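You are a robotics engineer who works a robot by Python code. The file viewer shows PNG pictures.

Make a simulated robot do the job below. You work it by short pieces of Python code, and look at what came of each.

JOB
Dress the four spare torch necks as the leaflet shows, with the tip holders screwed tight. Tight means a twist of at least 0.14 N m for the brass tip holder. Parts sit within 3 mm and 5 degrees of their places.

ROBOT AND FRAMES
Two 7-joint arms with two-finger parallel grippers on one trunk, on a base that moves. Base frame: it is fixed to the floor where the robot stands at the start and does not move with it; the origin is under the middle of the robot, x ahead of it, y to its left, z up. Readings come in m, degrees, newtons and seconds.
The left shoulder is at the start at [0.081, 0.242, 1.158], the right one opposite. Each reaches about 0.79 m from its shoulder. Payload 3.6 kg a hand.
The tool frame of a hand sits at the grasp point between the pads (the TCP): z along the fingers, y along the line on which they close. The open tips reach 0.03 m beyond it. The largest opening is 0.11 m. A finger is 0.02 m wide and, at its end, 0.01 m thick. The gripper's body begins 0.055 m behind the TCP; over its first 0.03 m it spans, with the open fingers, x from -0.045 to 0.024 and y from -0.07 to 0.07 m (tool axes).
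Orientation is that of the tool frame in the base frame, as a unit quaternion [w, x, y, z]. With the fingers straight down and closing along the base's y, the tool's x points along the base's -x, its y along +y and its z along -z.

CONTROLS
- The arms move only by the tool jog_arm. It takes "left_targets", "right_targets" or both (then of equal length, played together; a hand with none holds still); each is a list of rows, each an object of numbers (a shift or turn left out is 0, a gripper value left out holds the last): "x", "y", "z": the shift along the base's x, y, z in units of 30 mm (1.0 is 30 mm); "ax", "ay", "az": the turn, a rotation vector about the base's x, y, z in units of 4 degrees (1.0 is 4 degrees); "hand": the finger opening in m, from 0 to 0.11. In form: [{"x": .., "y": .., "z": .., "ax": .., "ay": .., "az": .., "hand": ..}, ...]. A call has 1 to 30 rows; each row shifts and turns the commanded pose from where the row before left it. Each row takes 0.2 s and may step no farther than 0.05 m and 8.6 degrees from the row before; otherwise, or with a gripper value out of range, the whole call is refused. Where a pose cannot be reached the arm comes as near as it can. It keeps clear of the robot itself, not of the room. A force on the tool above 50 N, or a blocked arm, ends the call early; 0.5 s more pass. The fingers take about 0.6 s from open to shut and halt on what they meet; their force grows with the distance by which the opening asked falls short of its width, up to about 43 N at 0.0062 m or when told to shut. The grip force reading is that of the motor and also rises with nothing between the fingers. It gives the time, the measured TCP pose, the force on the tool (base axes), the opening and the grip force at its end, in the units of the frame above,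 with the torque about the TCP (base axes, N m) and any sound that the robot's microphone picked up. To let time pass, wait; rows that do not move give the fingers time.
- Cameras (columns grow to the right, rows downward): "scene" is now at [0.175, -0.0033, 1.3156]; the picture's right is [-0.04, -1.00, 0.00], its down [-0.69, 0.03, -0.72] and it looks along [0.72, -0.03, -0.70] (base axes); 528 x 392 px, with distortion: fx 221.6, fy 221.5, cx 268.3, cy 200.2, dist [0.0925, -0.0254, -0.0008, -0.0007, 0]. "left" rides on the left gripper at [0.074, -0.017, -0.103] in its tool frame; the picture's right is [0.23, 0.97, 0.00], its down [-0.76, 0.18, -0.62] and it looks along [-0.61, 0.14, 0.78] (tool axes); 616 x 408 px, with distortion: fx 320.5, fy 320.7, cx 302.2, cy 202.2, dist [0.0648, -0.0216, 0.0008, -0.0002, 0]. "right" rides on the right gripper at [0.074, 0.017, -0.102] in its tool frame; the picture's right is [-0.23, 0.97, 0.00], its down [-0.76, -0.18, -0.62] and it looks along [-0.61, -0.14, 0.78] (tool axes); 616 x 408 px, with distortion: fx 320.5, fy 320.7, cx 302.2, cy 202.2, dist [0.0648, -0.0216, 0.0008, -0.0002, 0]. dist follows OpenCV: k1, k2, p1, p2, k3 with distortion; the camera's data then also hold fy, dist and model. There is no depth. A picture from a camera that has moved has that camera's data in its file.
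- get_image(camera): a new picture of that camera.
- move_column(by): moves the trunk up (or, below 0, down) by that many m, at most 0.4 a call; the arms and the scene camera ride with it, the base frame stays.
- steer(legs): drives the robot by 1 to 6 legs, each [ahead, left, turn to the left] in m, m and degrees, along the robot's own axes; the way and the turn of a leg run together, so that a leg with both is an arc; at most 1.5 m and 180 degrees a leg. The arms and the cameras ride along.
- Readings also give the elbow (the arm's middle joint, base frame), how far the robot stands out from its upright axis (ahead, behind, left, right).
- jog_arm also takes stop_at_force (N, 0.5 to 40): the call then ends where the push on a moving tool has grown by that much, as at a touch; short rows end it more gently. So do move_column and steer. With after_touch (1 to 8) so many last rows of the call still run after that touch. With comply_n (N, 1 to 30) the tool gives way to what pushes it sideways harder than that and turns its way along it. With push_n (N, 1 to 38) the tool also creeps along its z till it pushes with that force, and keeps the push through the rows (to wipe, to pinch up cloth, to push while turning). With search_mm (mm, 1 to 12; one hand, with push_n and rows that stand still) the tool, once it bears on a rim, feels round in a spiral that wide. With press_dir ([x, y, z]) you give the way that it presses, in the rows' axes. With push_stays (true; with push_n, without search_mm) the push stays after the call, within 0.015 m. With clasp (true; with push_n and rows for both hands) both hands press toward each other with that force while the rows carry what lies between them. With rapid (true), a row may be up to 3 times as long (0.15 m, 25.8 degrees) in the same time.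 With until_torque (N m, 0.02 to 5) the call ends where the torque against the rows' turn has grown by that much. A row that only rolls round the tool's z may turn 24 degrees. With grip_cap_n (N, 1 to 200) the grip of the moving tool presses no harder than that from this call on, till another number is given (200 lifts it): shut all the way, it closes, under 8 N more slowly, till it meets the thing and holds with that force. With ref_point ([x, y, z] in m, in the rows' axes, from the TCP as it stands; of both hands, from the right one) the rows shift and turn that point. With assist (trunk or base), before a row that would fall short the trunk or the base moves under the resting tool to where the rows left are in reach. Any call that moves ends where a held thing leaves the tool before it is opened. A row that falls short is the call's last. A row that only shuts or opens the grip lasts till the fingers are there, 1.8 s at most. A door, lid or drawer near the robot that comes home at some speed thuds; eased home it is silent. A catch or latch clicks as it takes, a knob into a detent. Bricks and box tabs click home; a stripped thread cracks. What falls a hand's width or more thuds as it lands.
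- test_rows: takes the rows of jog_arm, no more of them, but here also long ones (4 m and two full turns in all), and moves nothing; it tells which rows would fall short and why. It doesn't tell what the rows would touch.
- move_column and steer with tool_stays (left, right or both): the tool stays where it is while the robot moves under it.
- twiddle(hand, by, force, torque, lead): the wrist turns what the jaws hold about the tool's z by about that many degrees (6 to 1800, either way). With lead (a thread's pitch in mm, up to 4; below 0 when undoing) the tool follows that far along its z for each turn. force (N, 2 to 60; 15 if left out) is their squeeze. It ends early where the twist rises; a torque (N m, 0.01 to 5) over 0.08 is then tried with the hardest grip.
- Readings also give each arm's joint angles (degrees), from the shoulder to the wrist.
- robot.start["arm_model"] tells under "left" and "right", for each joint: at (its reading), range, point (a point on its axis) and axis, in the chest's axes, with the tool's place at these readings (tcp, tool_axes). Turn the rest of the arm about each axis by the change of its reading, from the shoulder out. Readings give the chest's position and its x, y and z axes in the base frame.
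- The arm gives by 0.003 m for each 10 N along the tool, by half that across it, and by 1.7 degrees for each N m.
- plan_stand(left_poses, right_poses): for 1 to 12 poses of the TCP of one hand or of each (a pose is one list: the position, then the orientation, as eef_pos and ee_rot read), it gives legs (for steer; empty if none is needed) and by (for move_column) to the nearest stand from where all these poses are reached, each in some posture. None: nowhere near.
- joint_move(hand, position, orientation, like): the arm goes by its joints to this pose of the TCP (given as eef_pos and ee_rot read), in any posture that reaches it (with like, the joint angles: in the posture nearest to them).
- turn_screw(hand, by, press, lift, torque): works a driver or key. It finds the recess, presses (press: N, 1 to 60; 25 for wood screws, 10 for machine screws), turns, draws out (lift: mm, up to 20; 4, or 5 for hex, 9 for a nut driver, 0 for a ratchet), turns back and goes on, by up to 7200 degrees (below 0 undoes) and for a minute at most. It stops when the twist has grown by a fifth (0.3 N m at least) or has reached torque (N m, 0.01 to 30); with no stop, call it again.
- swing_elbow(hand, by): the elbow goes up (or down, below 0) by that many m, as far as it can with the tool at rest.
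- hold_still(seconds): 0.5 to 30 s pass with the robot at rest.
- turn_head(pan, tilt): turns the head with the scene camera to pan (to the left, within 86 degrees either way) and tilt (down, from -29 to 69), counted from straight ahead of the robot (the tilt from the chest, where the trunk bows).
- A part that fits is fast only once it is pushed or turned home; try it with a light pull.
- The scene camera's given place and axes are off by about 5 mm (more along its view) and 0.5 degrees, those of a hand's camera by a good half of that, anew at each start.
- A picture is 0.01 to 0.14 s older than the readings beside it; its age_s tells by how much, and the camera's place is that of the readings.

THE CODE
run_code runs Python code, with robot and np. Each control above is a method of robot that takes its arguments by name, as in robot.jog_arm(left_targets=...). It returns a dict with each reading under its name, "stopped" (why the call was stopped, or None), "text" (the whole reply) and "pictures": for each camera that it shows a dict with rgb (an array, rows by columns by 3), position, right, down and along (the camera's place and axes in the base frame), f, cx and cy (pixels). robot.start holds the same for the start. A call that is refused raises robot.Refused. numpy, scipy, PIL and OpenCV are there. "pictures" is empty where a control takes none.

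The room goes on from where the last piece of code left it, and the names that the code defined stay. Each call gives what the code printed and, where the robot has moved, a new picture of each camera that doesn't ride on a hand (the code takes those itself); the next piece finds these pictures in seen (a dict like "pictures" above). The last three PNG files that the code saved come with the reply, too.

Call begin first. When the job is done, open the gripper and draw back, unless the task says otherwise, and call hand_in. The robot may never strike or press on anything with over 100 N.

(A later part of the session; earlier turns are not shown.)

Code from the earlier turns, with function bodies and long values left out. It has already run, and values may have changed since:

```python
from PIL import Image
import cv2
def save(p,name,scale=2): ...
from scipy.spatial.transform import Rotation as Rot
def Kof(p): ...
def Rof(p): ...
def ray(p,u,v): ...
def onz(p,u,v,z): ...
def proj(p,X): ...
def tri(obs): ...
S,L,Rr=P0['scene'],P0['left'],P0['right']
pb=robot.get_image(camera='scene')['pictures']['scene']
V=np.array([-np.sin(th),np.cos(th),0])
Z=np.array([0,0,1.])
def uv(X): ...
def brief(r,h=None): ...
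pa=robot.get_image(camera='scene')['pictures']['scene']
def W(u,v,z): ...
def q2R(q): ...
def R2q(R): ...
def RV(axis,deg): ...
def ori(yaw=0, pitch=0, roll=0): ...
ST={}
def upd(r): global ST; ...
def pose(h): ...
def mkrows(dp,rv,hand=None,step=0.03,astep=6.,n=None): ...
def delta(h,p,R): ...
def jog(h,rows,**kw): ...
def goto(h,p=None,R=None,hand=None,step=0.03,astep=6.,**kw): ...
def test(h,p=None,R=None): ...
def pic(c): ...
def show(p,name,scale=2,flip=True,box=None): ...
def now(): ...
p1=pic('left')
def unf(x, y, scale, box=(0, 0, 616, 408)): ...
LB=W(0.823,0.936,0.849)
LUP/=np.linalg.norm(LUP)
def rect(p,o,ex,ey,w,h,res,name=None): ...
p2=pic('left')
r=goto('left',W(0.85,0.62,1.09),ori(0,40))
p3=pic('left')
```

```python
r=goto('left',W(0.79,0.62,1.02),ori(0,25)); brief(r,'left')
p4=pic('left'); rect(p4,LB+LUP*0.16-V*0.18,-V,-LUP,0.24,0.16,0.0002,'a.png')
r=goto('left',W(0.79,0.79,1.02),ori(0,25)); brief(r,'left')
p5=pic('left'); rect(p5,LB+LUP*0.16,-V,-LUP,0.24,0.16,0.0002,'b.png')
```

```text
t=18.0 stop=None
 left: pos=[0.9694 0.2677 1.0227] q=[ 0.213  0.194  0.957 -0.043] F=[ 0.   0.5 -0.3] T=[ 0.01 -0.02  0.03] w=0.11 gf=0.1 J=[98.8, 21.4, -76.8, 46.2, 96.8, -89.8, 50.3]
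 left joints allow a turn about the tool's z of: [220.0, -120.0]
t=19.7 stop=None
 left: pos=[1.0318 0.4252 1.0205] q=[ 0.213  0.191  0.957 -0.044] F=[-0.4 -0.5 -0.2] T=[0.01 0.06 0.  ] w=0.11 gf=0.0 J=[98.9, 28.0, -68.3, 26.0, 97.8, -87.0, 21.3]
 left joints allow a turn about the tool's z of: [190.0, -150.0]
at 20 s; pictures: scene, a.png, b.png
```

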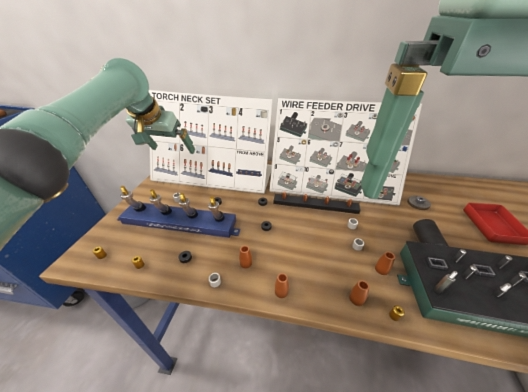

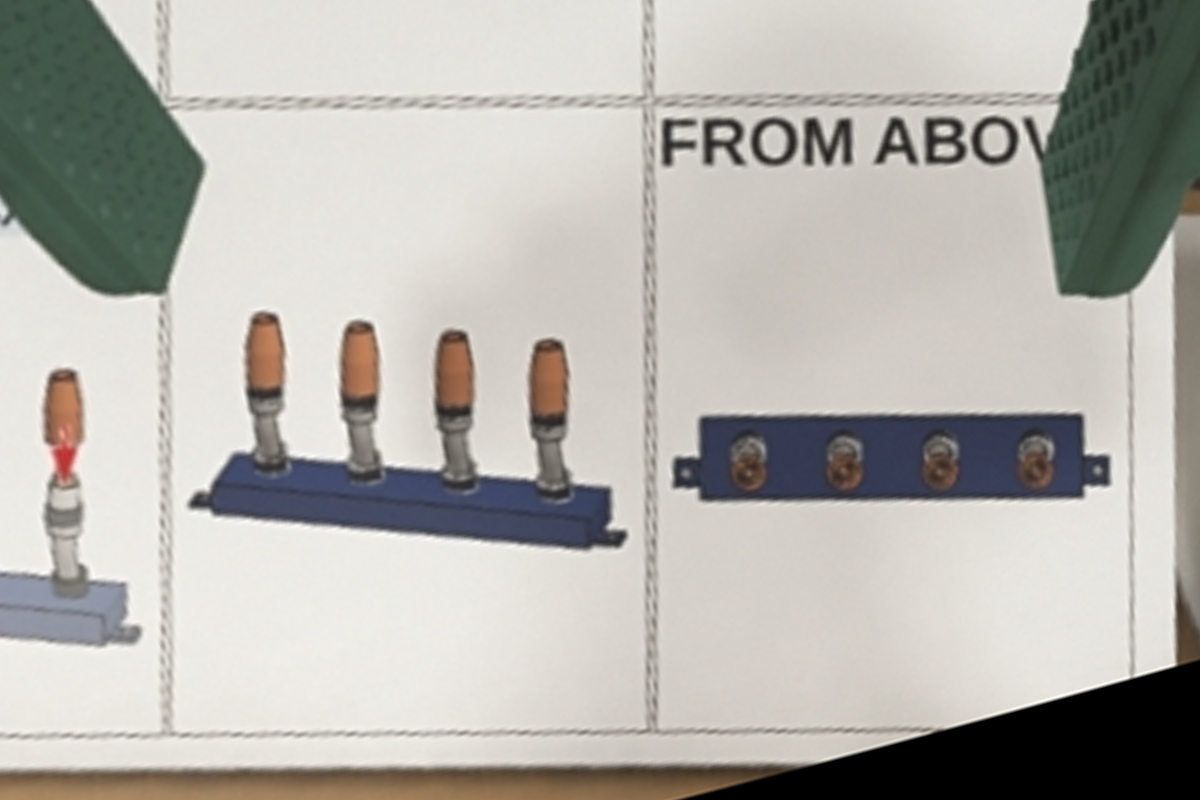

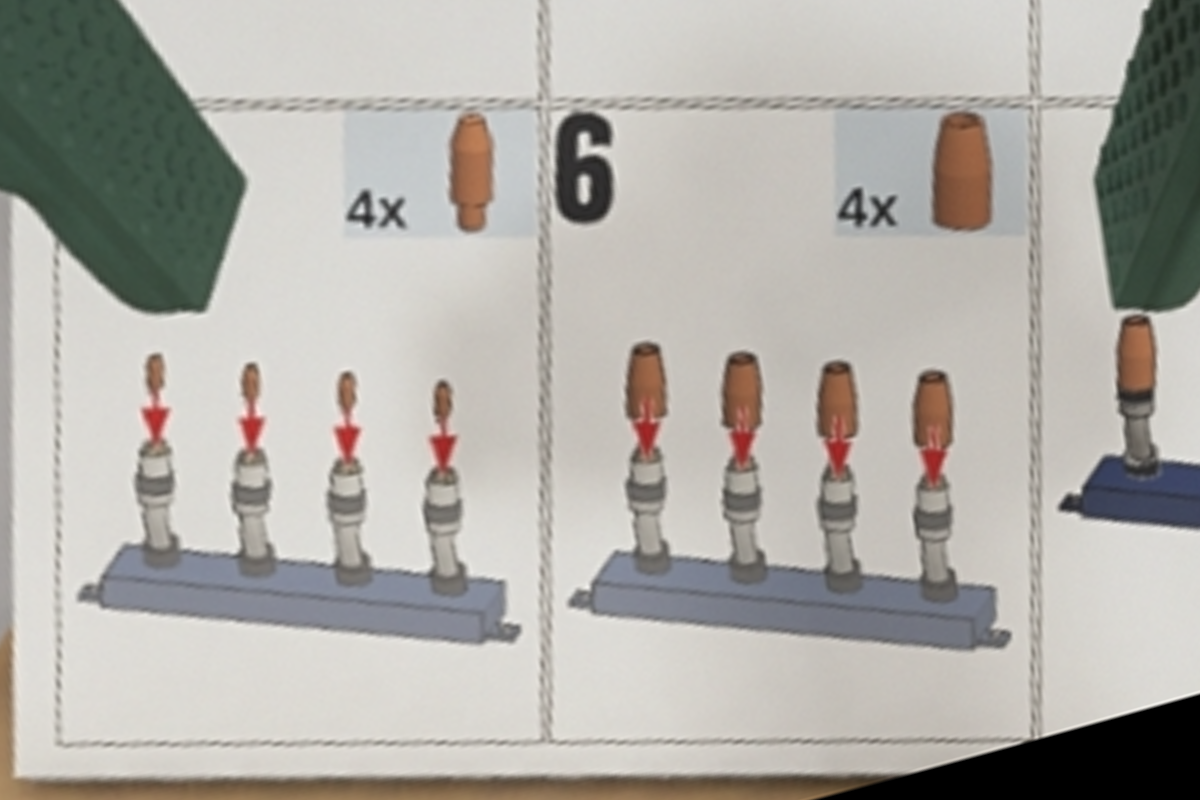

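```python
r=goto('left',W(0.70,0.76,1.06),ori(0,0)); brief(r,'left')
p6=pic('left'); show(p6,'a.png',2.5)
r=goto('left',W(0.62,0.68,1.02),ori(0,0)); brief(r,'left')
p7=pic('left'); show(p7,'b.png',2.5)
```

```text
t=21.2 stop=None
 left: pos=[0.9392 0.4347 1.0573] q=[ 0.001  0.195  0.981 -0.002] F=[-0.6  0.6 -0.1] T=[ 0.    0.02 -0.02] w=0.11 gf=0.1 J=[103.7, 30.4, -72.2, 36.2, 123.6, -131.1, 52.0]
 left joints allow a turn about the tool's z of: [230.0, -130.0]
t=22.6 stop=None
 left: pos=[0.8329 0.3896 1.0231] q=[0.    0.194 0.981 0.003] F=[0.  0.5 0.8] T=[ 0.05 -0.02 -0.01] w=0.11 gf=0.1 J=[98.7, 45.5, -77.7, 82.3, 132.5, -127.0, 81.4]
 left joints allow a turn about the tool's z of: [270.0, -120.0]
at 23 s; pictures: scene, a.png, b.png
```

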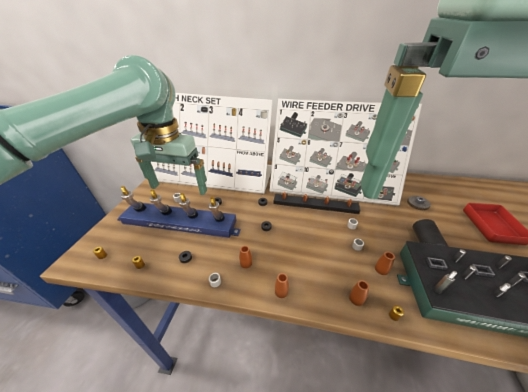

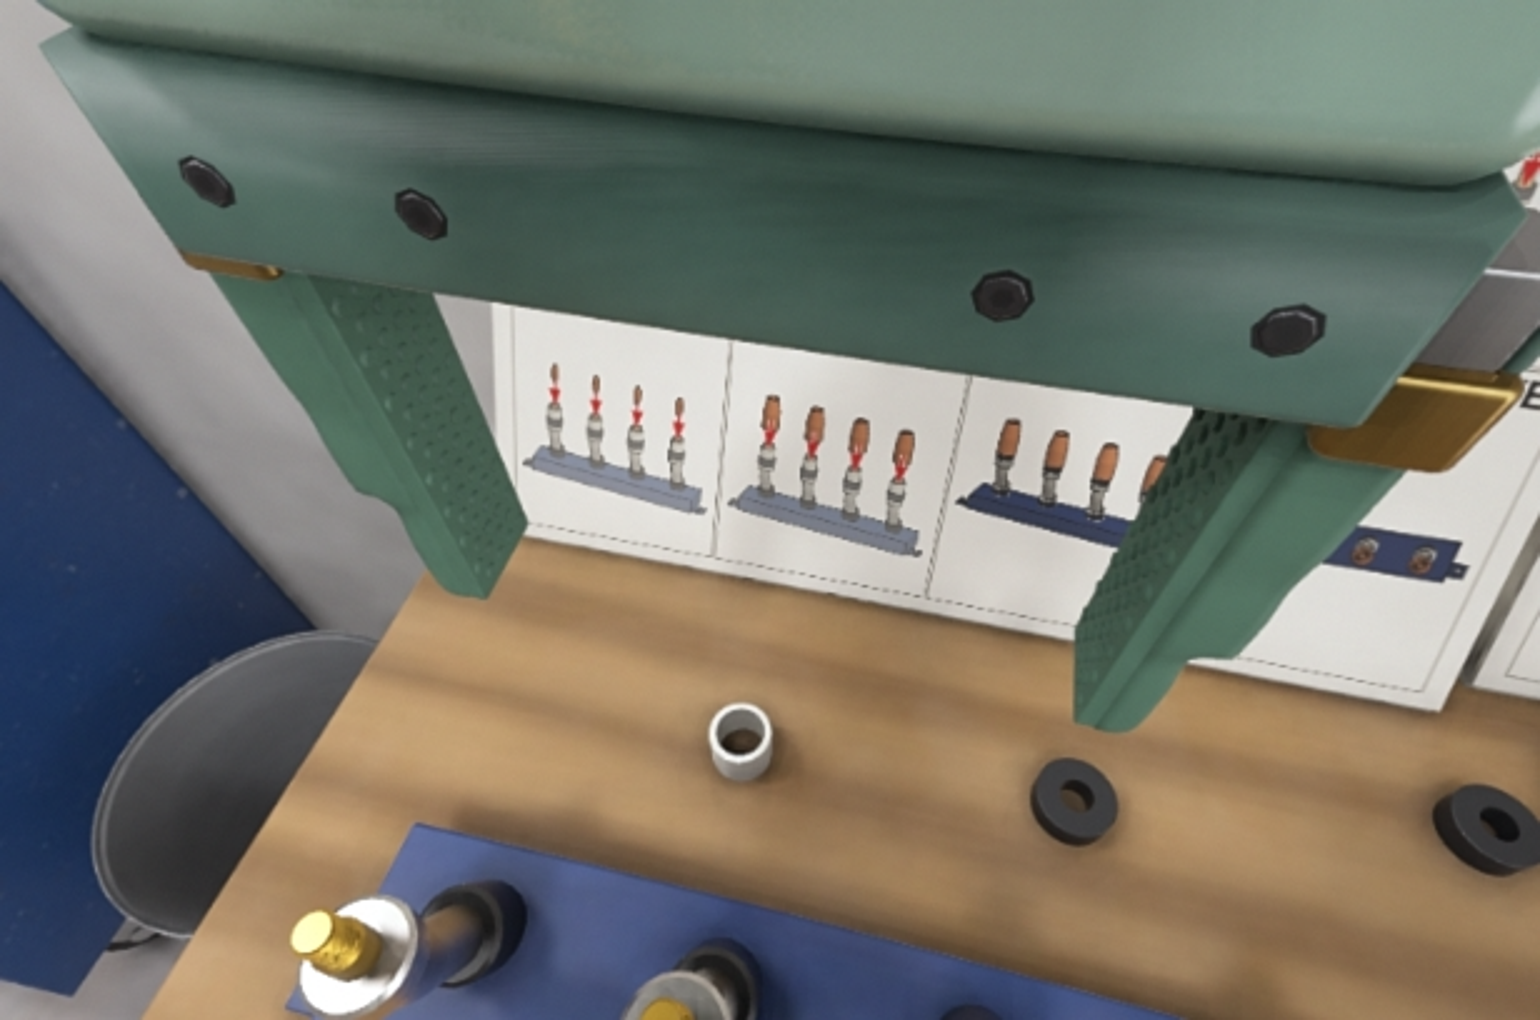

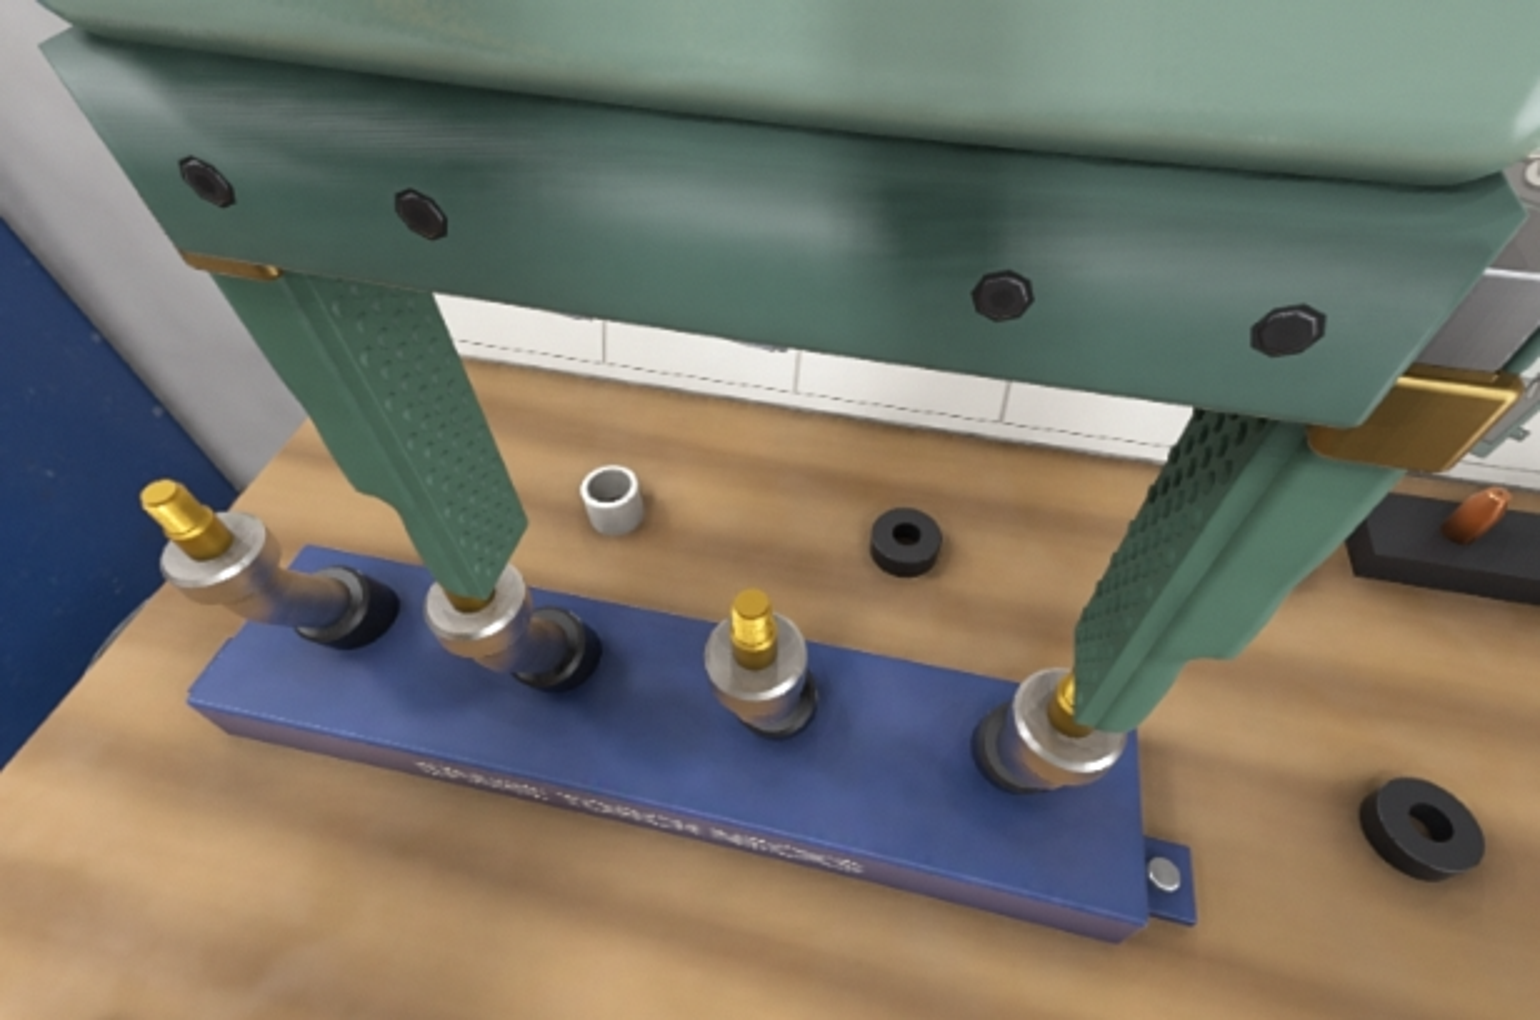

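```python
r=goto('left',W(0.55,0.66,1.10),ori(0,0))
r=upd(robot.steer(legs=[[0.06,0,0]])); print(r['robot x, y, heading'],r['stopped'],r['stands out'])
X,e=tri([(S,429,233),(Rr,151,175),(pb,456,117)]); print(uv(X),e)
print(test('right',W(0.56,-0.17,1.02),ori(0,0)))
```

```text
[0.2524, 0.302, -22.0] None [0.549, 0.291, 0.537, 0.434]
[ 0.6229 -0.1831  0.8706] [0.0015367153481152713, 0.0023184450771989674, 0.003670073133735579]
right hand would fall short: row 7, 8, 9, 10, 11, 12, 13 (row 7: joint 1, 7 at its end (1 is at the shoulder); short by 0.008 m and 0.0 degrees; another posture of the arm reaches the last pose; with assist the robot looks for a place from which the rows are in reach)
at 25 s; pictures: scene
```

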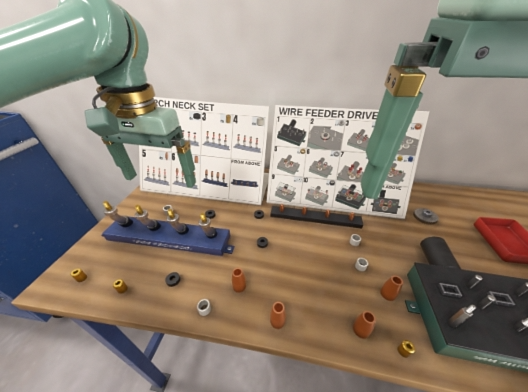

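```python
r=upd(robot.joint_move(hand='right',position=list(W(0.50,0.05,1.18)),orientation=R2q(ori()),like=[110,50,-80,95,140,-127,90])); brief(r)
print(test('right',W(0.58,-0.17,1.0),ori(0,0)))
```

```text
t=31.0 stop=None
 left: pos=[0.8175 0.3768 1.0974] q=[-0.003  0.195  0.981  0.003] F=[-0.4  0.9  0. ] T=[ 0.   -0.01 -0.04] w=0.11 gf=0.0 J=[113.6, 51.8, -84.4, 98.5, 150.1, -133.0, 97.3]
 right: pos=[ 0.4803 -0.1459  1.1798] q=[0.    0.198 0.98  0.002] F=[ 0.5 -0.1 -0.3] T=[-0.02 -0.03  0.  ] w=0.1099 gf=0.0 J=[133.7, 67.4, -87.9, 113.8, -126.1, 151.8, 169.9]
every row is in reach
at 31 s; pictures: scene
```

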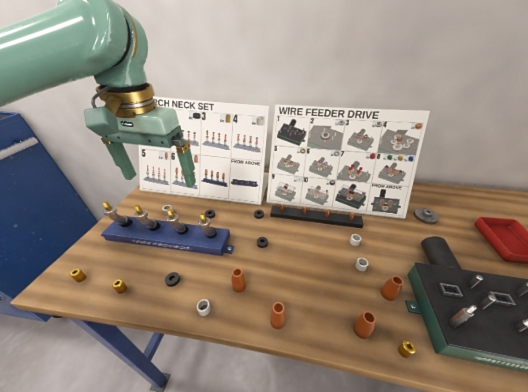

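```python
r=goto('right',W(0.60,-0.17,1.0),ori(0,0)); brief(r,'right')
q1=pic('right'); show(q1,'a.png',2)
show(seen['scene'],'b.png',7,False,(270,100,435,235))
```

```text
t=33.8 stop=None
 right: pos=[ 0.4894 -0.3886  0.9989] q=[0.002 0.196 0.981 0.   ] F=[-1.1 -0.6  0.6] T=[ 0.01 -0.03  0.  ] w=0.1099 gf=0.2 J=[108.5, 74.5, -96.2, 77.1, -125.4, 113.2, 145.8]
 right joints allow a turn about the tool's z of: [30.0, -320.0]
at 34 s; pictures: scene, a.png, b.png
```

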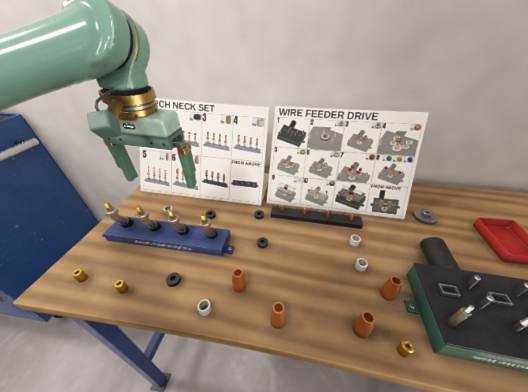

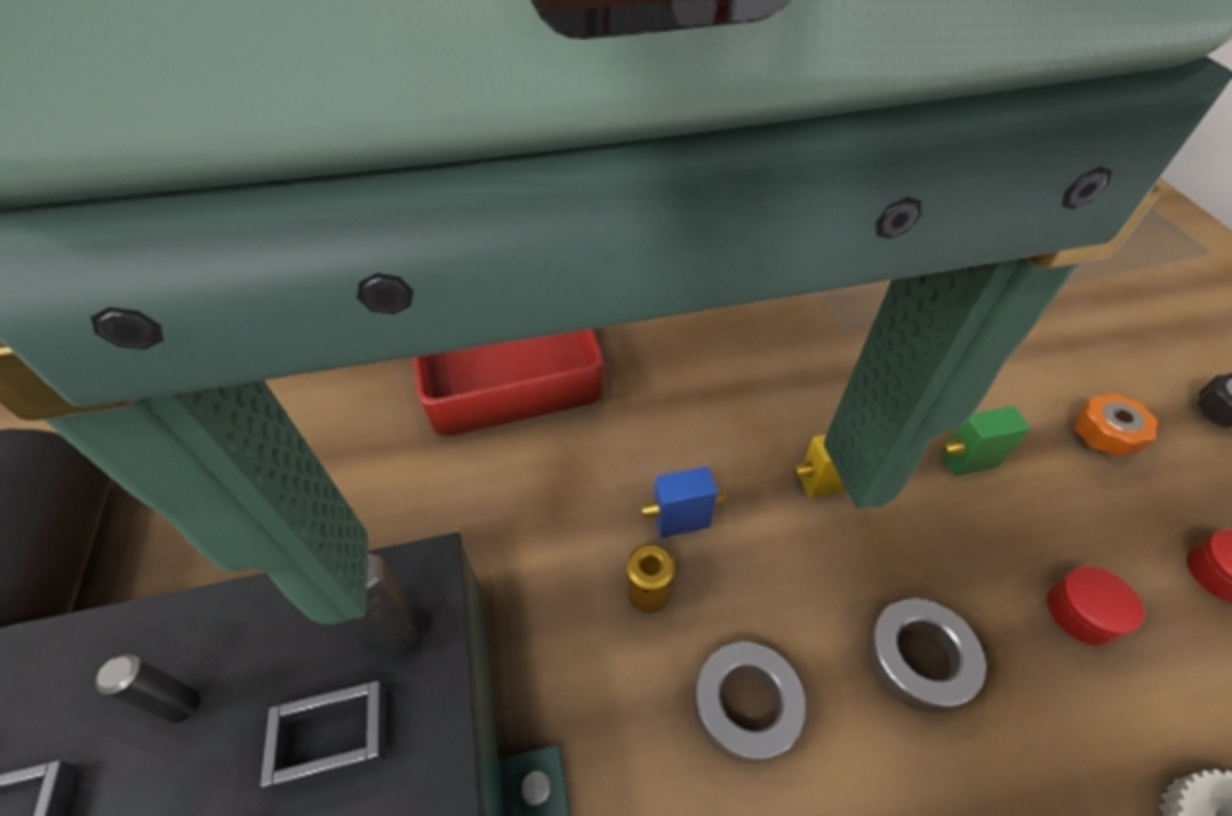

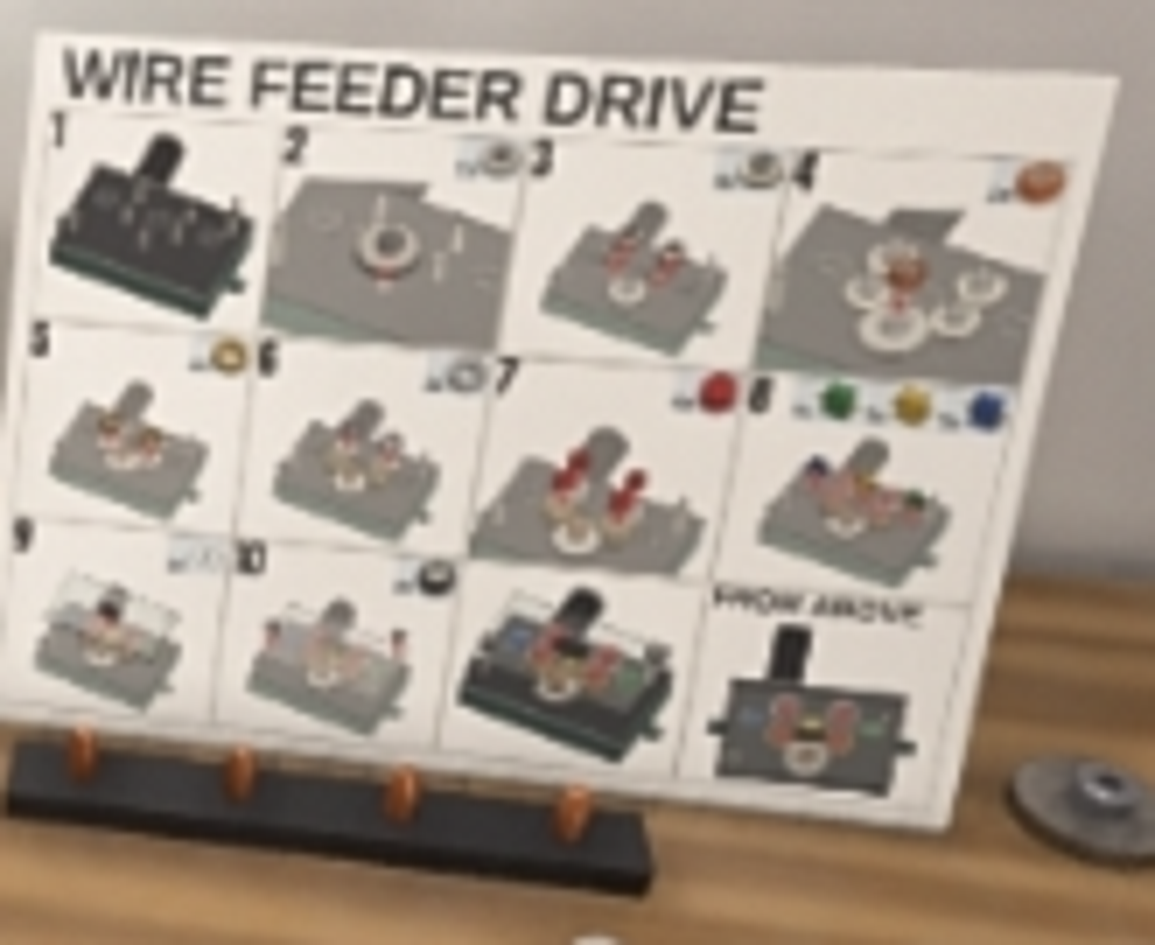

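```python
r=goto('right',W(0.50,0.03,1.15),ori(0,0))
sc=seen['scene']
parts=dict(ringA=(173,279,0.86),ringB=(262,242,0.86),ringC=(259,214,0.86),ringD=(210,214,0.86),whA=(204,304,0.87),whB=(362,262,0.87),whC=(355,238,0.87),whD=(168,208,0.87),
 brA=(78,272,0.875),brB=(119,284,0.875),brC=(407,346,0.875),nzA=(237,272,0.9),nzB=(278,307,0.9),nzC=(369,317,0.9),nzD=(396,281,0.9))
PP={k:onz(sc,*v) for k,v in parts.items()}
for k,v in PP.items(): print(k,uv(v))
CV=[]
for (u,v,z,yaw,pt) in [(0.52,0.64,1.0,0,0),(0.52,0.64,1.0,45,0),(0.52,0.62,1.0,90,0),(0.54,0.66,1.0,-45,0),(0.54,0.66,1.0,-90,0),(0.56,0.64,1.0,-140,0)]:
    r=goto('left',W(u,v,z),ori(yaw,pt)); 
    if r['stopped'] or 'reach' in r['text']: brief(r,'left')
    now(); p=pic('left'); p['st']=ST; CV.append(p); print(ST['left_joint angles'],uv(pose('left')[0]))
def sheet(ps,name,cols=3,scale=1.0,flip=True):
    ims=[Image.fromarray(p['rgb'] if isinstance(p,dict) else p) for p in ps]
    w,h=ims[0].size; w2,h2=int(w*scale),int(h*scale); rows=(len(ims)+cols-1)//cols
    o=Image.new('RGB',(w2*cols,h2*rows))
    for i,im in enumerate(ims):
        im=im.resize((w2,h2),Image.BICUBIC)
        o.paste(im.rotate(180) if flip else im,((i%cols)*w2,(i//cols)*h2))
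    o.save(name)
sheet(CV,'a.png')
```

```text
ringA [0.5276 0.6549 0.86  ]
ringB [0.6653 0.4791 0.86  ]
ringC [0.7694 0.5099 0.86  ]
ringD [0.7429 0.6555 0.86  ]
whA [0.4823 0.5602 0.87  ]
whB [0.6432 0.2328 0.87  ]
whC [0.7161 0.24   0.87  ]
whD [0.736  0.7826 0.87  ]
brA [0.5042 0.8559 0.875 ]
brB [0.4921 0.7509 0.875 ]
brC [0.4799 0.1853 0.875 ]
nzA [0.5445 0.5077 0.9   ]
nzB [0.4884 0.4109 0.9   ]
nzC [0.5032 0.2484 0.9   ]
nzD [0.587  0.1837 0.9   ]
[99.1, 62.1, -84.1, 125.5, 131.9, -116.1, 102.0] [0.5228 0.6385 0.9997]
[105.8, 62.8, -91.5, 126.1, 131.2, -111.9, 144.0] [0.5183 0.6421 1.0012]
[145.4, 46.3, -140.1, 126.0, 129.5, -74.8, 172.4] [0.5187 0.6189 0.9979]
[120.0, 62.0, -109.5, 120.5, 129.3, -101.3, 42.6] [0.5394 0.6593 1.0022]
[113.2, 62.7, -101.8, 120.4, 129.2, -105.5, -0.4] [0.5404 0.661  0.9997]
[106.9, 57.5, -94.8, 116.3, 129.1, -108.8, -47.0] [0.5612 0.6388 0.9982]
at 55 s; pictures: scene, a.png
```

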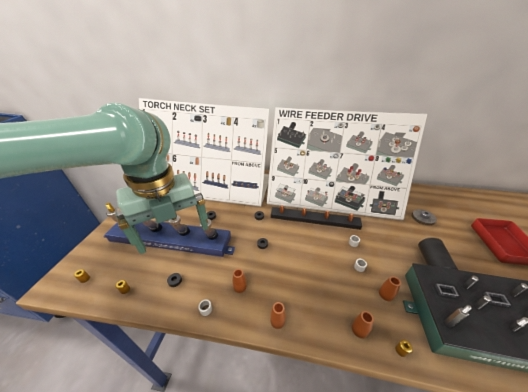

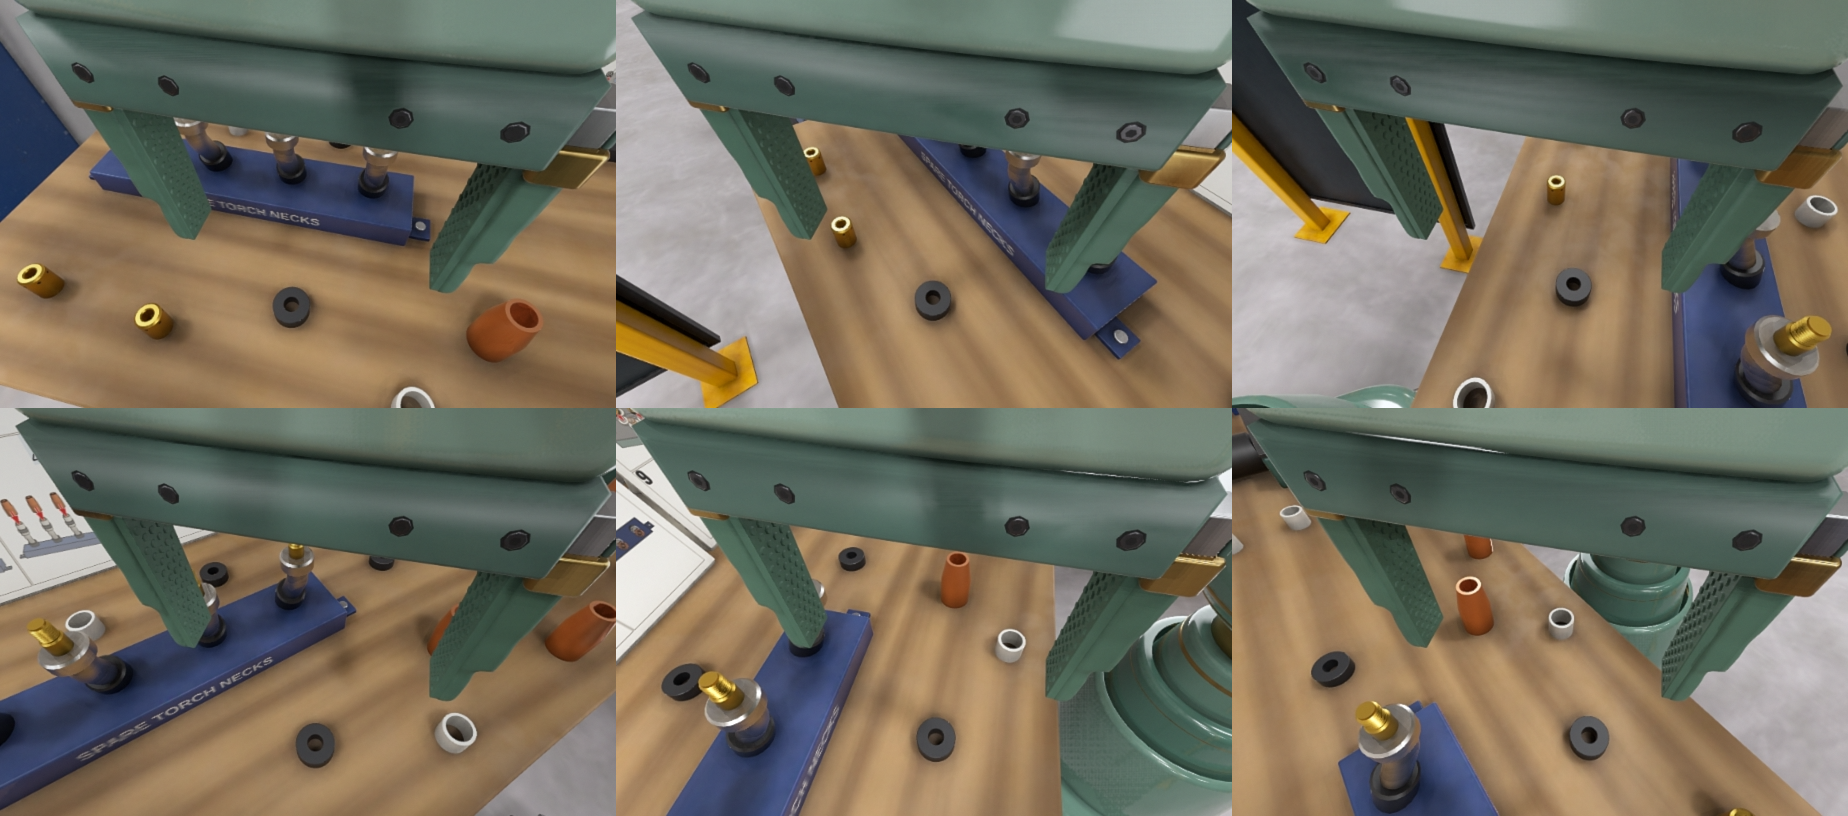

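```python
for (u,v,z,yaw,pt) in [(0.525,0.655,0.95,-140,0),(0.525,0.655,0.925,-140,0),(0.525,0.655,0.925,-90,0),(0.525,0.655,0.925,-45,0),(0.525,0.655,0.925,0,0),(0.525,0.655,0.925,45,0),(0.525,0.655,0.925,70,0)]:
    r=goto('left',W(u,v,z),ori(yaw,pt),hand=0.06); 
    if r['stopped'] or 'reach' in r['text']: brief(r,'left')
    a=uv(pose('left')[0]); now(); p=pic('left'); p['st']=ST; CV.append(p); print(ST['left_joint angles'],a,uv(pose('left')[0]))
sheet(CV[7:],'a.png')
```

```text
[101.5, 64.4, -95.5, 125.0, 121.1, -104.4, -47.2] [0.5251 0.6549 0.9513] [0.5251 0.655  0.9512]
[97.2, 64.0, -96.1, 124.4, 115.5, -100.9, -48.2] [0.5261 0.653  0.9238] [0.5256 0.6531 0.9233]
[100.8, 64.4, -99.8, 124.9, 115.4, -99.3, 0.7] [0.5225 0.6565 0.9267] [0.5231 0.6565 0.9263]
[108.1, 63.7, -107.0, 125.2, 115.9, -95.6, 44.9] [0.5232 0.6538 0.9255] [0.5234 0.6536 0.9252]
[111.2, 63.2, -110.7, 124.6, 116.1, -93.8, 88.5] [0.5257 0.6558 0.9249] [0.5257 0.6557 0.925 ]
[113.5, 62.3, -115.1, 124.5, 114.5, -90.5, 132.5] [0.5236 0.6547 0.9241] [0.525  0.6546 0.9245]
[115.3, 62.2, -117.1, 124.3, 114.8, -89.1, 156.1] [0.5249 0.6566 0.9264] [0.5248 0.6567 0.9263]
at 70 s; pictures: scene, a.png
```

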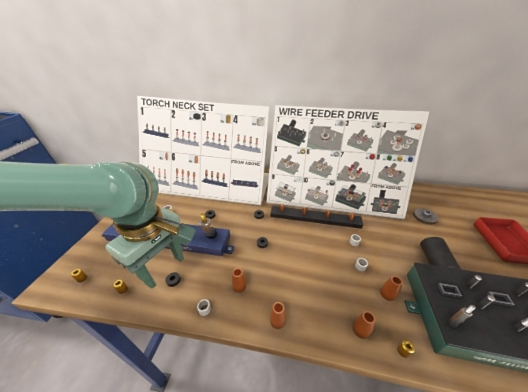

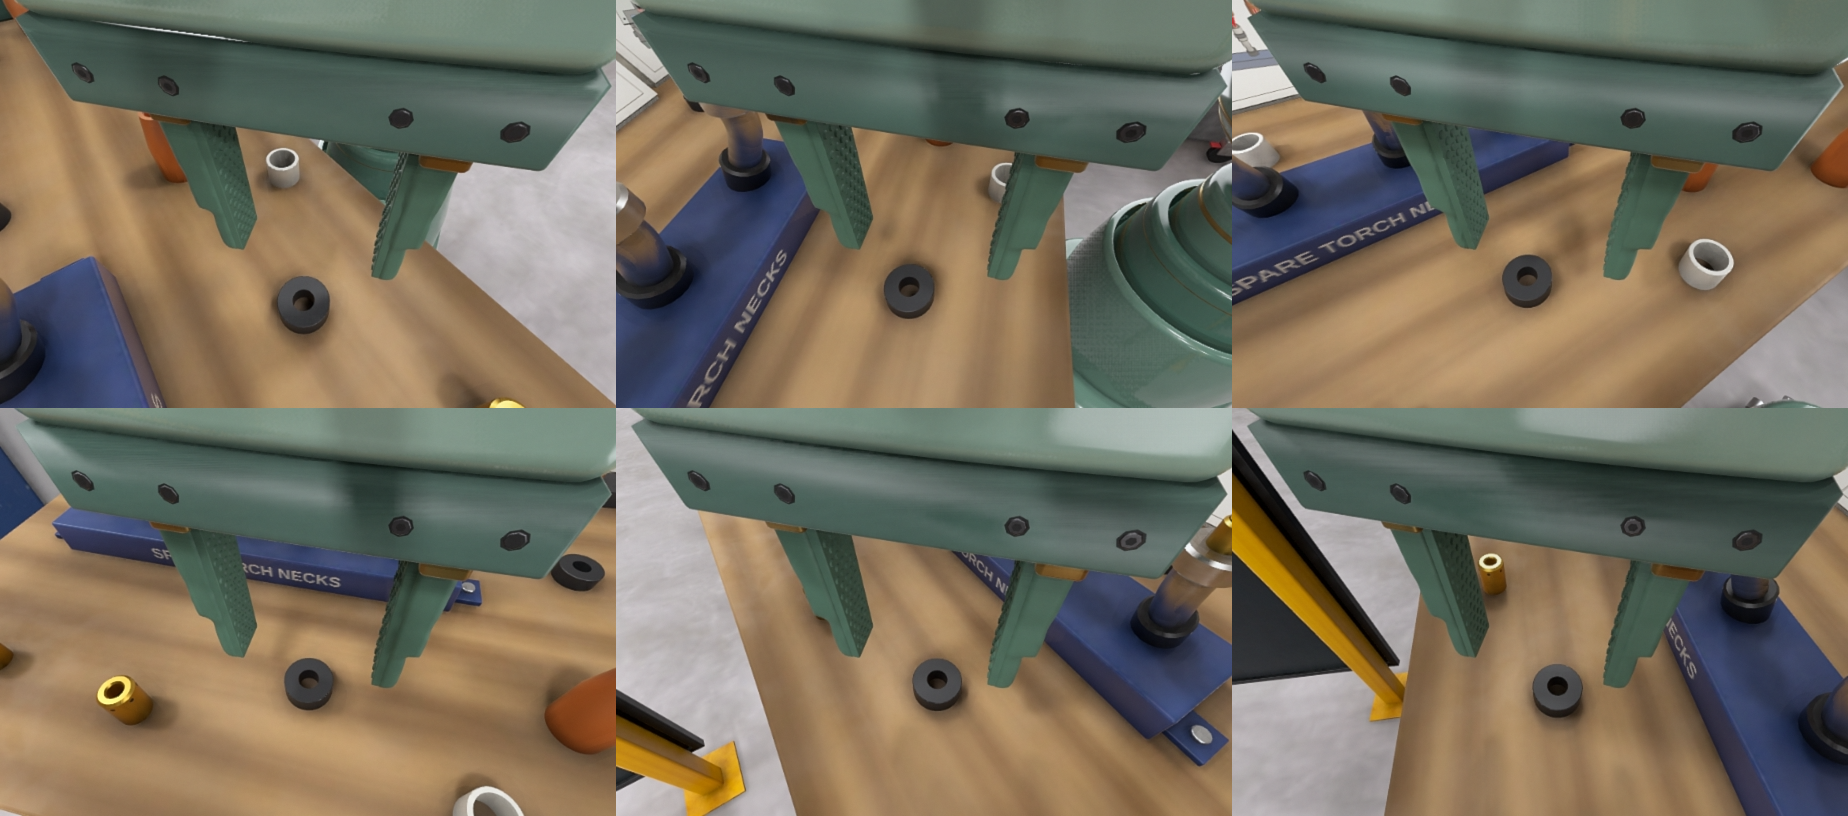

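```python
from scipy.optimize import least_squares
from scipy.ndimage import map_coordinates, gaussian_filter
CAL={'left':np.zeros(6),'right':np.zeros(6)}
def cam(p,cal):
    R=Rof(p); return np.array(p['position'])+R@cal[:3], R@Rot.from_rotvec(cal[3:]).as_matrix()
def pj(p,X,cal):
    o,R=cam(p,cal); Xc=(np.atleast_2d(X)-o)@R
    x=Xc[:,0]/Xc[:,2]; y=Xc[:,1]/Xc[:,2]; r2=x*x+y*y; k=p['dist']; f=1+k[0]*r2+k[1]*r2*r2
    xd=x*f+2*k[2]*x*y+k[3]*(r2+2*x*x); yd=y*f+k[2]*(r2+2*y*y)+2*k[3]*x*y
    return np.stack([xd*p['f']+p['cx'],yd*p['fy']+p['cy']],1)
def corr(p,h='left'):
    o,R=cam(p,CAL[h]); q=dict(p); q['position']=o; q['right'],q['down'],q['along']=R[:,0],R[:,1],R[:,2]; return q
ANG=np.linspace(0,2*np.pi,120,endpoint=False)
def circ(c,r,ax=None):
    if ax is None: a,b=np.array([1.,0,0]),np.array([0,1.,0])
    else:
        a=np.cross(ax,[0,1,0.01]); a/=np.linalg.norm(a); b=np.cross(ax,a)
    return np.array(c)+r*(np.outer(np.cos(ANG),a)+np.outer(np.sin(ANG),b))
def solid(c,prof,ax=None):
    a=Z if ax is None else ax
    return np.vstack([circ(np.array(c)+a*z,r,ax) for r,z in prof])
def hull_samples(uvp,step=1.5):
    H=cv2.convexHull(uvp.astype(np.float32))[:,0,:].astype(float); H=np.vstack([H,H[:1]])
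    s=np.r_[0,np.cumsum(np.linalg.norm(np.diff(H,axis=0),axis=1))]; n=max(12,int(s[-1]/step)); t=np.linspace(0,s[-1],n,endpoint=False)
    f=lambda t:np.stack([np.interp(t%s[-1],s,H[:,0]),np.interp(t%s[-1],s,H[:,1])],1)
    P=f(t); T=f(t+0.7)-f(t-0.7); T/=np.linalg.norm(T,axis=1)[:,None]; N=np.stack([T[:,1],-T[:,0]],1)
    if np.mean(np.sum(N*(P-P.mean(0)),1))<0: N=-N
    return P,N
def edges(img,P,N,rng=3.,sign=0,minc=6):
    # img: 2D feature or 3D colour; sign=+1: brighter outward
    ts=np.arange(-rng-1,rng+1.01,0.25); Q=P[:,None,:]+ts[None,:,None]*N[:,None,:]
    if img.ndim==2: img=img[...,None]
    v=np.stack([map_coordinates(img[...,c],[Q[...,1],Q[...,0]],order=3,mode='nearest',prefilter=True) for c in range(img.shape[2])],-1)
    g=v[:,4:]-v[:,:-4]; tt=ts[2:-2]
    g=np.linalg.norm(g,axis=-1) if sign==0 else sign*g[...,0]
    i=np.argmax(g,1); ok=(i>1)&(i<g.shape[1]-2); i=np.clip(i,1,g.shape[1]-2); k=np.arange(len(P))
    a,b,c=g[k,i-1],g[k,i],g[k,i+1]; den=a-2*b+c; d=np.where(np.abs(den)>1e-9,0.5*(a-c)/np.where(np.abs(den)>1e-9,den,1),0)
    t=tt[i]+0.25*np.clip(d,-1,1); ok&=b>minc
    ok&=(P[:,0]>3)&(P[:,0]<img.shape[1]-4)&(P[:,1]>3)&(P[:,1]<img.shape[0]-4)
    return P+t[:,None]*N,ok,b
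def supres(uvp,E,N): return np.sum(E*N,1)-(N@uvp.T).max(1)
def feat(p,kind):
    a=p['rgb'].astype(float)
    if kind=='dark': return a[...,0],1
    if kind=='white': return a[...,2],-1
    return a,0
def cyl(x): return solid([x[0],x[1],x[2]],[(x[4],0),(x[4],x[3])])
ring0=np.r_[PP['ringA'][:2],0.85,0.01,0.013]
x=ring0.copy(); cal=np.zeros(6)
for it,rng in enumerate([7,5,3,2,2]):
    obs=[]
    for p in CV:
        P,N=hull_samples(pj(p,cyl(x),cal)); im,sg=feat(p,'dark'); E,ok,b=edges(im,P,N,rng,sg); obs.append((p,E[ok],N[ok]))
    def res(y): return np.concatenate([supres(pj(p,cyl(y[:5]),y[5:]),E,N) for p,E,N in obs]+[y[5:8]/0.003,y[8:]/0.006])
    s=least_squares(res,np.r_[x,cal],loss='soft_l1',f_scale=0.5,x_scale=0.001); x,cal=s.x[:5],s.x[5:]
    print(x,cal[:3]*1000,np.degrees(cal[3:]),np.std(s.fun))
for p,E,N in obs:
    r_=supres(pj(p,cyl(x),cal),E,N); sh=np.linalg.lstsq(np.c_[N,np.ones(len(N))],r_,rcond=None)[0]; print(len(E),sh,np.std(r_))
```

```text
[0.7411 0.4021 0.8566 0.0082 0.0118] [0.3775 5.2363 2.5532] [ 0.9926  0.187  -1.0463] 3.1695257068235523
[0.7417 0.4025 0.8491 0.0047 0.0122] [0.5226 0.8252 5.7251] [ 1.1293  0.5885 -2.456 ] 2.614326806401802
[0.742  0.4027 0.851  0.0025 0.0126] [1.4947 0.3678 2.0331] [ 0.6969  0.2199 -1.9696] 1.7233441720668554
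[0.7422 0.4028 0.8523 0.0003 0.0128] [2.2689 0.0103 0.835 ] [ 0.5362 -0.1273 -1.3952] 1.1564058646440727
[ 0.7423  0.4028  0.8523 -0.      0.0128] [ 2.3634 -0.0807  0.7554] [ 0.5268 -0.1356 -1.3915] 1.0934576563917973
46 [ 0.4702 -0.465  -0.228 ] 1.0209800307975567
45 [ 0.1048 -0.1185 -0.2375] 0.8589128298604661
29 [ 0.1996 -1.4576 -0.1517] 1.3094888781545255
23 [-0.5415 -0.3324 -0.5375] 1.3584746441685593
21 [1.039  0.3967 0.2872] 0.9603970534968368
31 [ 2.5701 -0.815   2.5646] 0.6769146721844318
37 [1.5077 0.3638 1.6653] 0.6406177360647388
48 [ 3.0323 -0.3713  1.8553] 1.1290521585428206
39 [-0.2053 -0.1899 -0.391 ] 1.1483587289928
41 [-0.4402 -0.0422  0.0292] 1.0979321204624497
29 [ 0.8982  0.351  -0.0202] 1.2073217185364853
40 [-0.0522  0.2029  0.4566] 1.0740511758460738
58 [-0.1966 -0.2873 -0.0674] 0.9005076987389866
at 70 s; pictures: none, as the robot has not moved
```

```python
def blob(p,X,mask,rad=30):
    c=pj(p,X,CAL['left'])[0]
    n,lab,st,cen=cv2.connectedComponentsWithStats(mask.astype(np.uint8))
    d=[np.linalg.norm(cen[i]-c) if st[i,4]>150 else 1e9 for i in range(n)]; d[0]=1e9; i=int(np.argmin(d))
    if d[i]>rad: return None
    pts=np.argwhere(lab==i)[:,::-1]; H=cv2.convexHull(pts.astype(np.float32)); M=cv2.moments(H); return np.array([M['m10'],M['m01']])/M['m00'],pts
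def darkmask(p):
    a=p['rgb'].astype(int); return (a.max(2)<95)&(a.max(2)-a.min(2)<18)
bl=[blob(p,PP['ringA'],darkmask(p)) for p in CV]
X,e=tri([(p,*b[0]) for p,b in zip(CV,bl) if b is not None]); print(X,np.array(e)*1000)
x=np.r_[X[:2],X[2]-0.005,0.01,0.013]; cal=np.zeros(6)
for it,rng in enumerate([None,3,2,2]):
    obs=[]
    for p,b in zip(CV,bl):
        if rng is None:
            E,N=hull_samples(b[1].astype(float)); obs.append((p,E+0.5*N,N)); continue
        P,N=hull_samples(pj(p,cyl(x),cal)); im,sg=feat(p,'dark'); E,ok,b=edges(im,P,N,rng,sg); obs.append((p,E[ok],N[ok]))
    def res(y): return np.concatenate([supres(pj(p,cyl(y[:5]),y[5:]),E,N) for p,E,N in obs]+[y[5:8]/0.003,y[8:]/0.006])
    s=least_squares(res,np.r_[x,cal],loss='soft_l1',f_scale=0.5,x_scale=0.001); x,cal=s.x[:5],s.x[5:]
    print(x,cal[:3]*1000,np.degrees(cal[3:]),np.std(s.fun))
for p,E,N in obs:
    r_=supres(pj(p,cyl(x),cal),E,N); sh=np.linalg.lstsq(np.c_[N,np.ones(len(N))],r_,rcond=None)[0]; print(len(E),sh,np.std(r_))
def crop(p,c,half=40,sc=5,curves=(),pts=()):
    x0,y0=int(round(c[0]))-half,int(round(c[1]))-half
    im=Image.fromarray(p['rgb']).crop((x0,y0,x0+2*half,y0+2*half)).resize((2*half*sc,)*2,Image.BICUBIC); a=np.array(im)
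    T=lambda q:((np.array(q)-[x0,y0]+0.5)*sc-0.5)
    for cv_ in curves:
        for q in T(cv_): cv2.circle(a,(int(round(q[0])),int(round(q[1]))),0,(0,255,255),-1)
    for ps in pts:
        for q in T(ps): cv2.circle(a,(int(round(q[0])),int(round(q[1]))),1,(255,0,0),-1)
    return a
sheet([crop(p,pj(p,x[:3],cal)[0],36,4,[pj(p,cyl(x),cal)],[E]) for p,E,N in obs],'a.png',5)
```

```text
[0.7461 0.4031 0.858 ] [0.6375 1.8914 3.2703 1.4863 2.3605 3.2379 1.5165 0.1954 1.3391 1.1617 1.428  2.5569 1.7135]
[0.7464 0.4038 0.8758 0.0098 0.0148] [ -1.9725  15.8031 -36.0396] [-0.6775  0.2075  0.1001] 1.5075331018582054
[0.7464 0.4039 0.8815 0.0109 0.0152] [ -2.2326  20.1987 -39.8642] [-0.5426  0.2827  0.1001] 0.7629987521996385
[0.7463 0.4039 0.8843 0.0109 0.0152] [ -2.2443  21.9696 -42.0565] [-0.5411  0.2882  0.086 ] 0.7648216770772094
[0.7464 0.4039 0.8845 0.0108 0.0152] [ -2.2314  22.0785 -42.2714] [-0.5458  0.2839  0.088 ] 0.7680224342248865
79 [-0.0776 -0.0933 -0.0763] 0.14517928418876572
81 [ 0.3988  0.0245 -0.0559] 0.355412287131363
79 [-0.6226 -0.1744  0.0923] 0.5018351262843784
89 [-0.2794 -1.0345 -0.0967] 0.7368732313668536
89 [ 0.5045  0.9414 -0.1918] 0.7478055026093976
87 [ 0.1325 -0.0002  0.0186] 0.35464715940715763
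107 [-0.3163  0.7286 -0.128 ] 0.626538646857206
117 [-0.184  -0.3679  0.0613] 0.36630930811562223
111 [1.0181 0.0333 0.0911] 0.8147049644728995
109 [-0.6135 -0.7458 -0.0211] 0.6986483828813569
108 [-0.4826  1.2134 -0.1306] 0.93002917673312
106 [0.824  0.2191 0.1844] 0.7200240888848102
109 [-0.1195 -0.2302  0.0554] 0.27406614767943505
at 70 s; pictures: a.png
```

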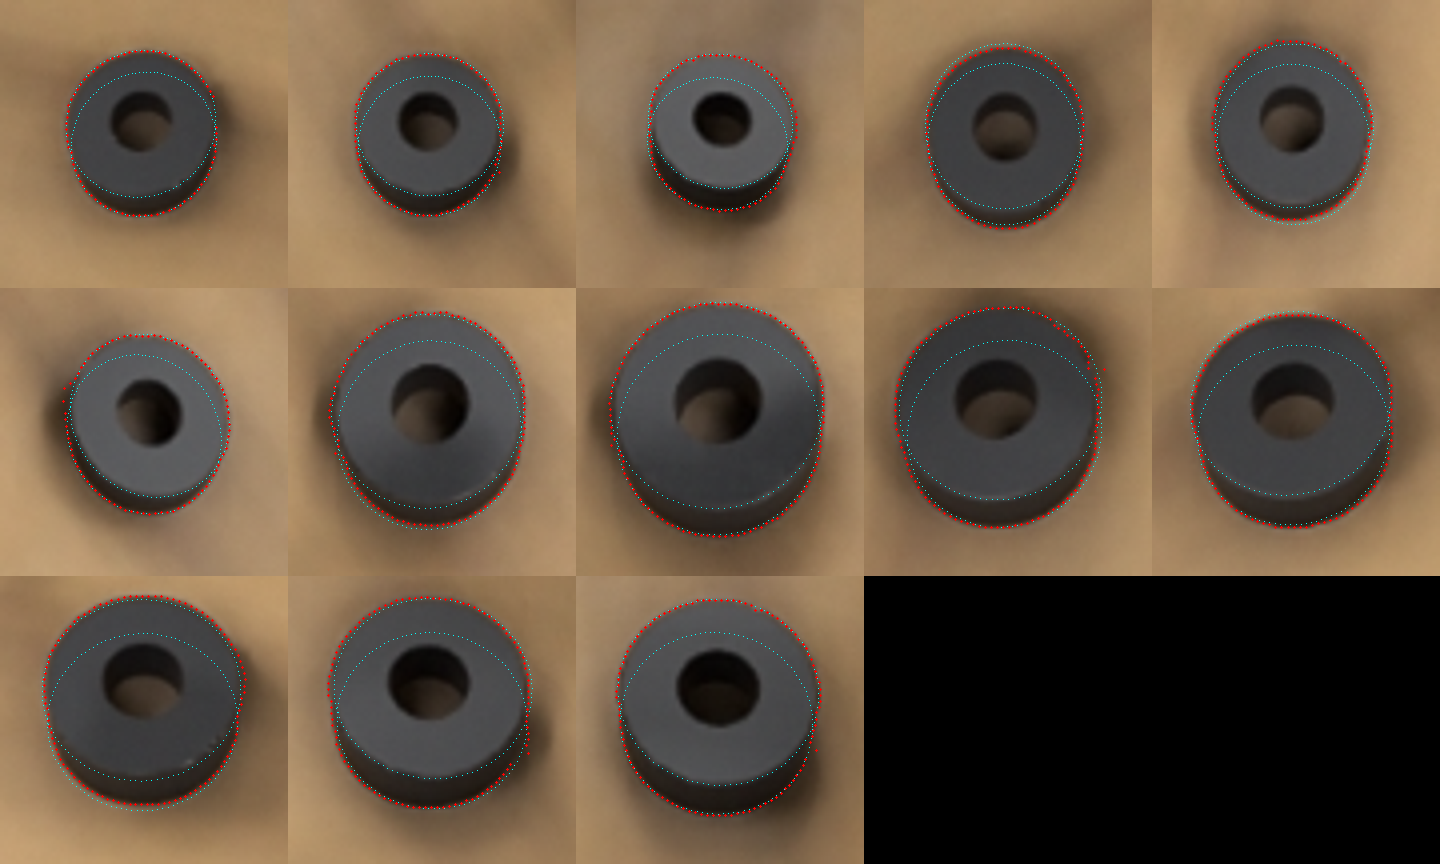

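```python
for (u,v,z,yaw,pt,ro) in [(0.52,0.655,0.93,0,0,0),(0.52,0.655,0.93,0,20,0),(0.525,0.655,0.94,0,-20,0),(0.52,0.645,0.94,0,0,25),(0.52,0.665,0.94,0,0,-25),(0.52,0.655,0.94,0,0,0),(0.52,0.71,0.95,0,0,0),(0.52,0.59,0.97,0,0,0)]:
    r=goto('left',W(u,v,z),ori(yaw,pt,ro),hand=0.06); 
    if r['stopped'] or 'reach' in r['text']: brief(r,'left')
    a=uv(pose('left')[0]); now(); p=pic('left'); p['st']=ST; CV.append(p); print(ST['left_joint angles'],a,uv(pose('left')[0]))
sheet(CV[13:],'a.png',4,0.75)
```

```text
[108.9, 63.7, -108.7, 125.7, 115.4, -94.7, 89.8] [0.5203 0.6539 0.9293] [0.5203 0.6539 0.9292]
[104.7, 71.2, -107.4, 139.1, 87.9, -87.8, 98.1] [0.5195 0.6561 0.9298] [0.5194 0.6562 0.9298]
[112.6, 54.0, -113.4, 108.9, 142.4, -106.4, 84.1] [0.5255 0.6547 0.9399] [0.5256 0.6546 0.9398]
[119.8, 43.2, -122.4, 124.8, 122.2, -111.0, 113.7] [0.5211 0.645  0.9392] [0.521  0.6454 0.9392]
[105.1, 77.7, -104.5, 121.4, 126.6, -76.3, 59.5] [0.5187 0.6649 0.9395] [0.5185 0.6648 0.9393]
[112.2, 63.5, -110.5, 125.5, 118.0, -95.0, 89.3] [0.52   0.6553 0.9407] [0.52   0.6549 0.9408]
[113.4, 72.4, -109.6, 123.0, 120.5, -99.0, 79.9] [0.5214 0.7098 0.9493] [0.521  0.7101 0.9504]
[114.8, 52.2, -107.6, 126.4, 122.9, -95.8, 101.0] [0.5185 0.5899 0.9695] [0.5186 0.5897 0.9694]
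at 88 s; pictures: scene, a.png
```

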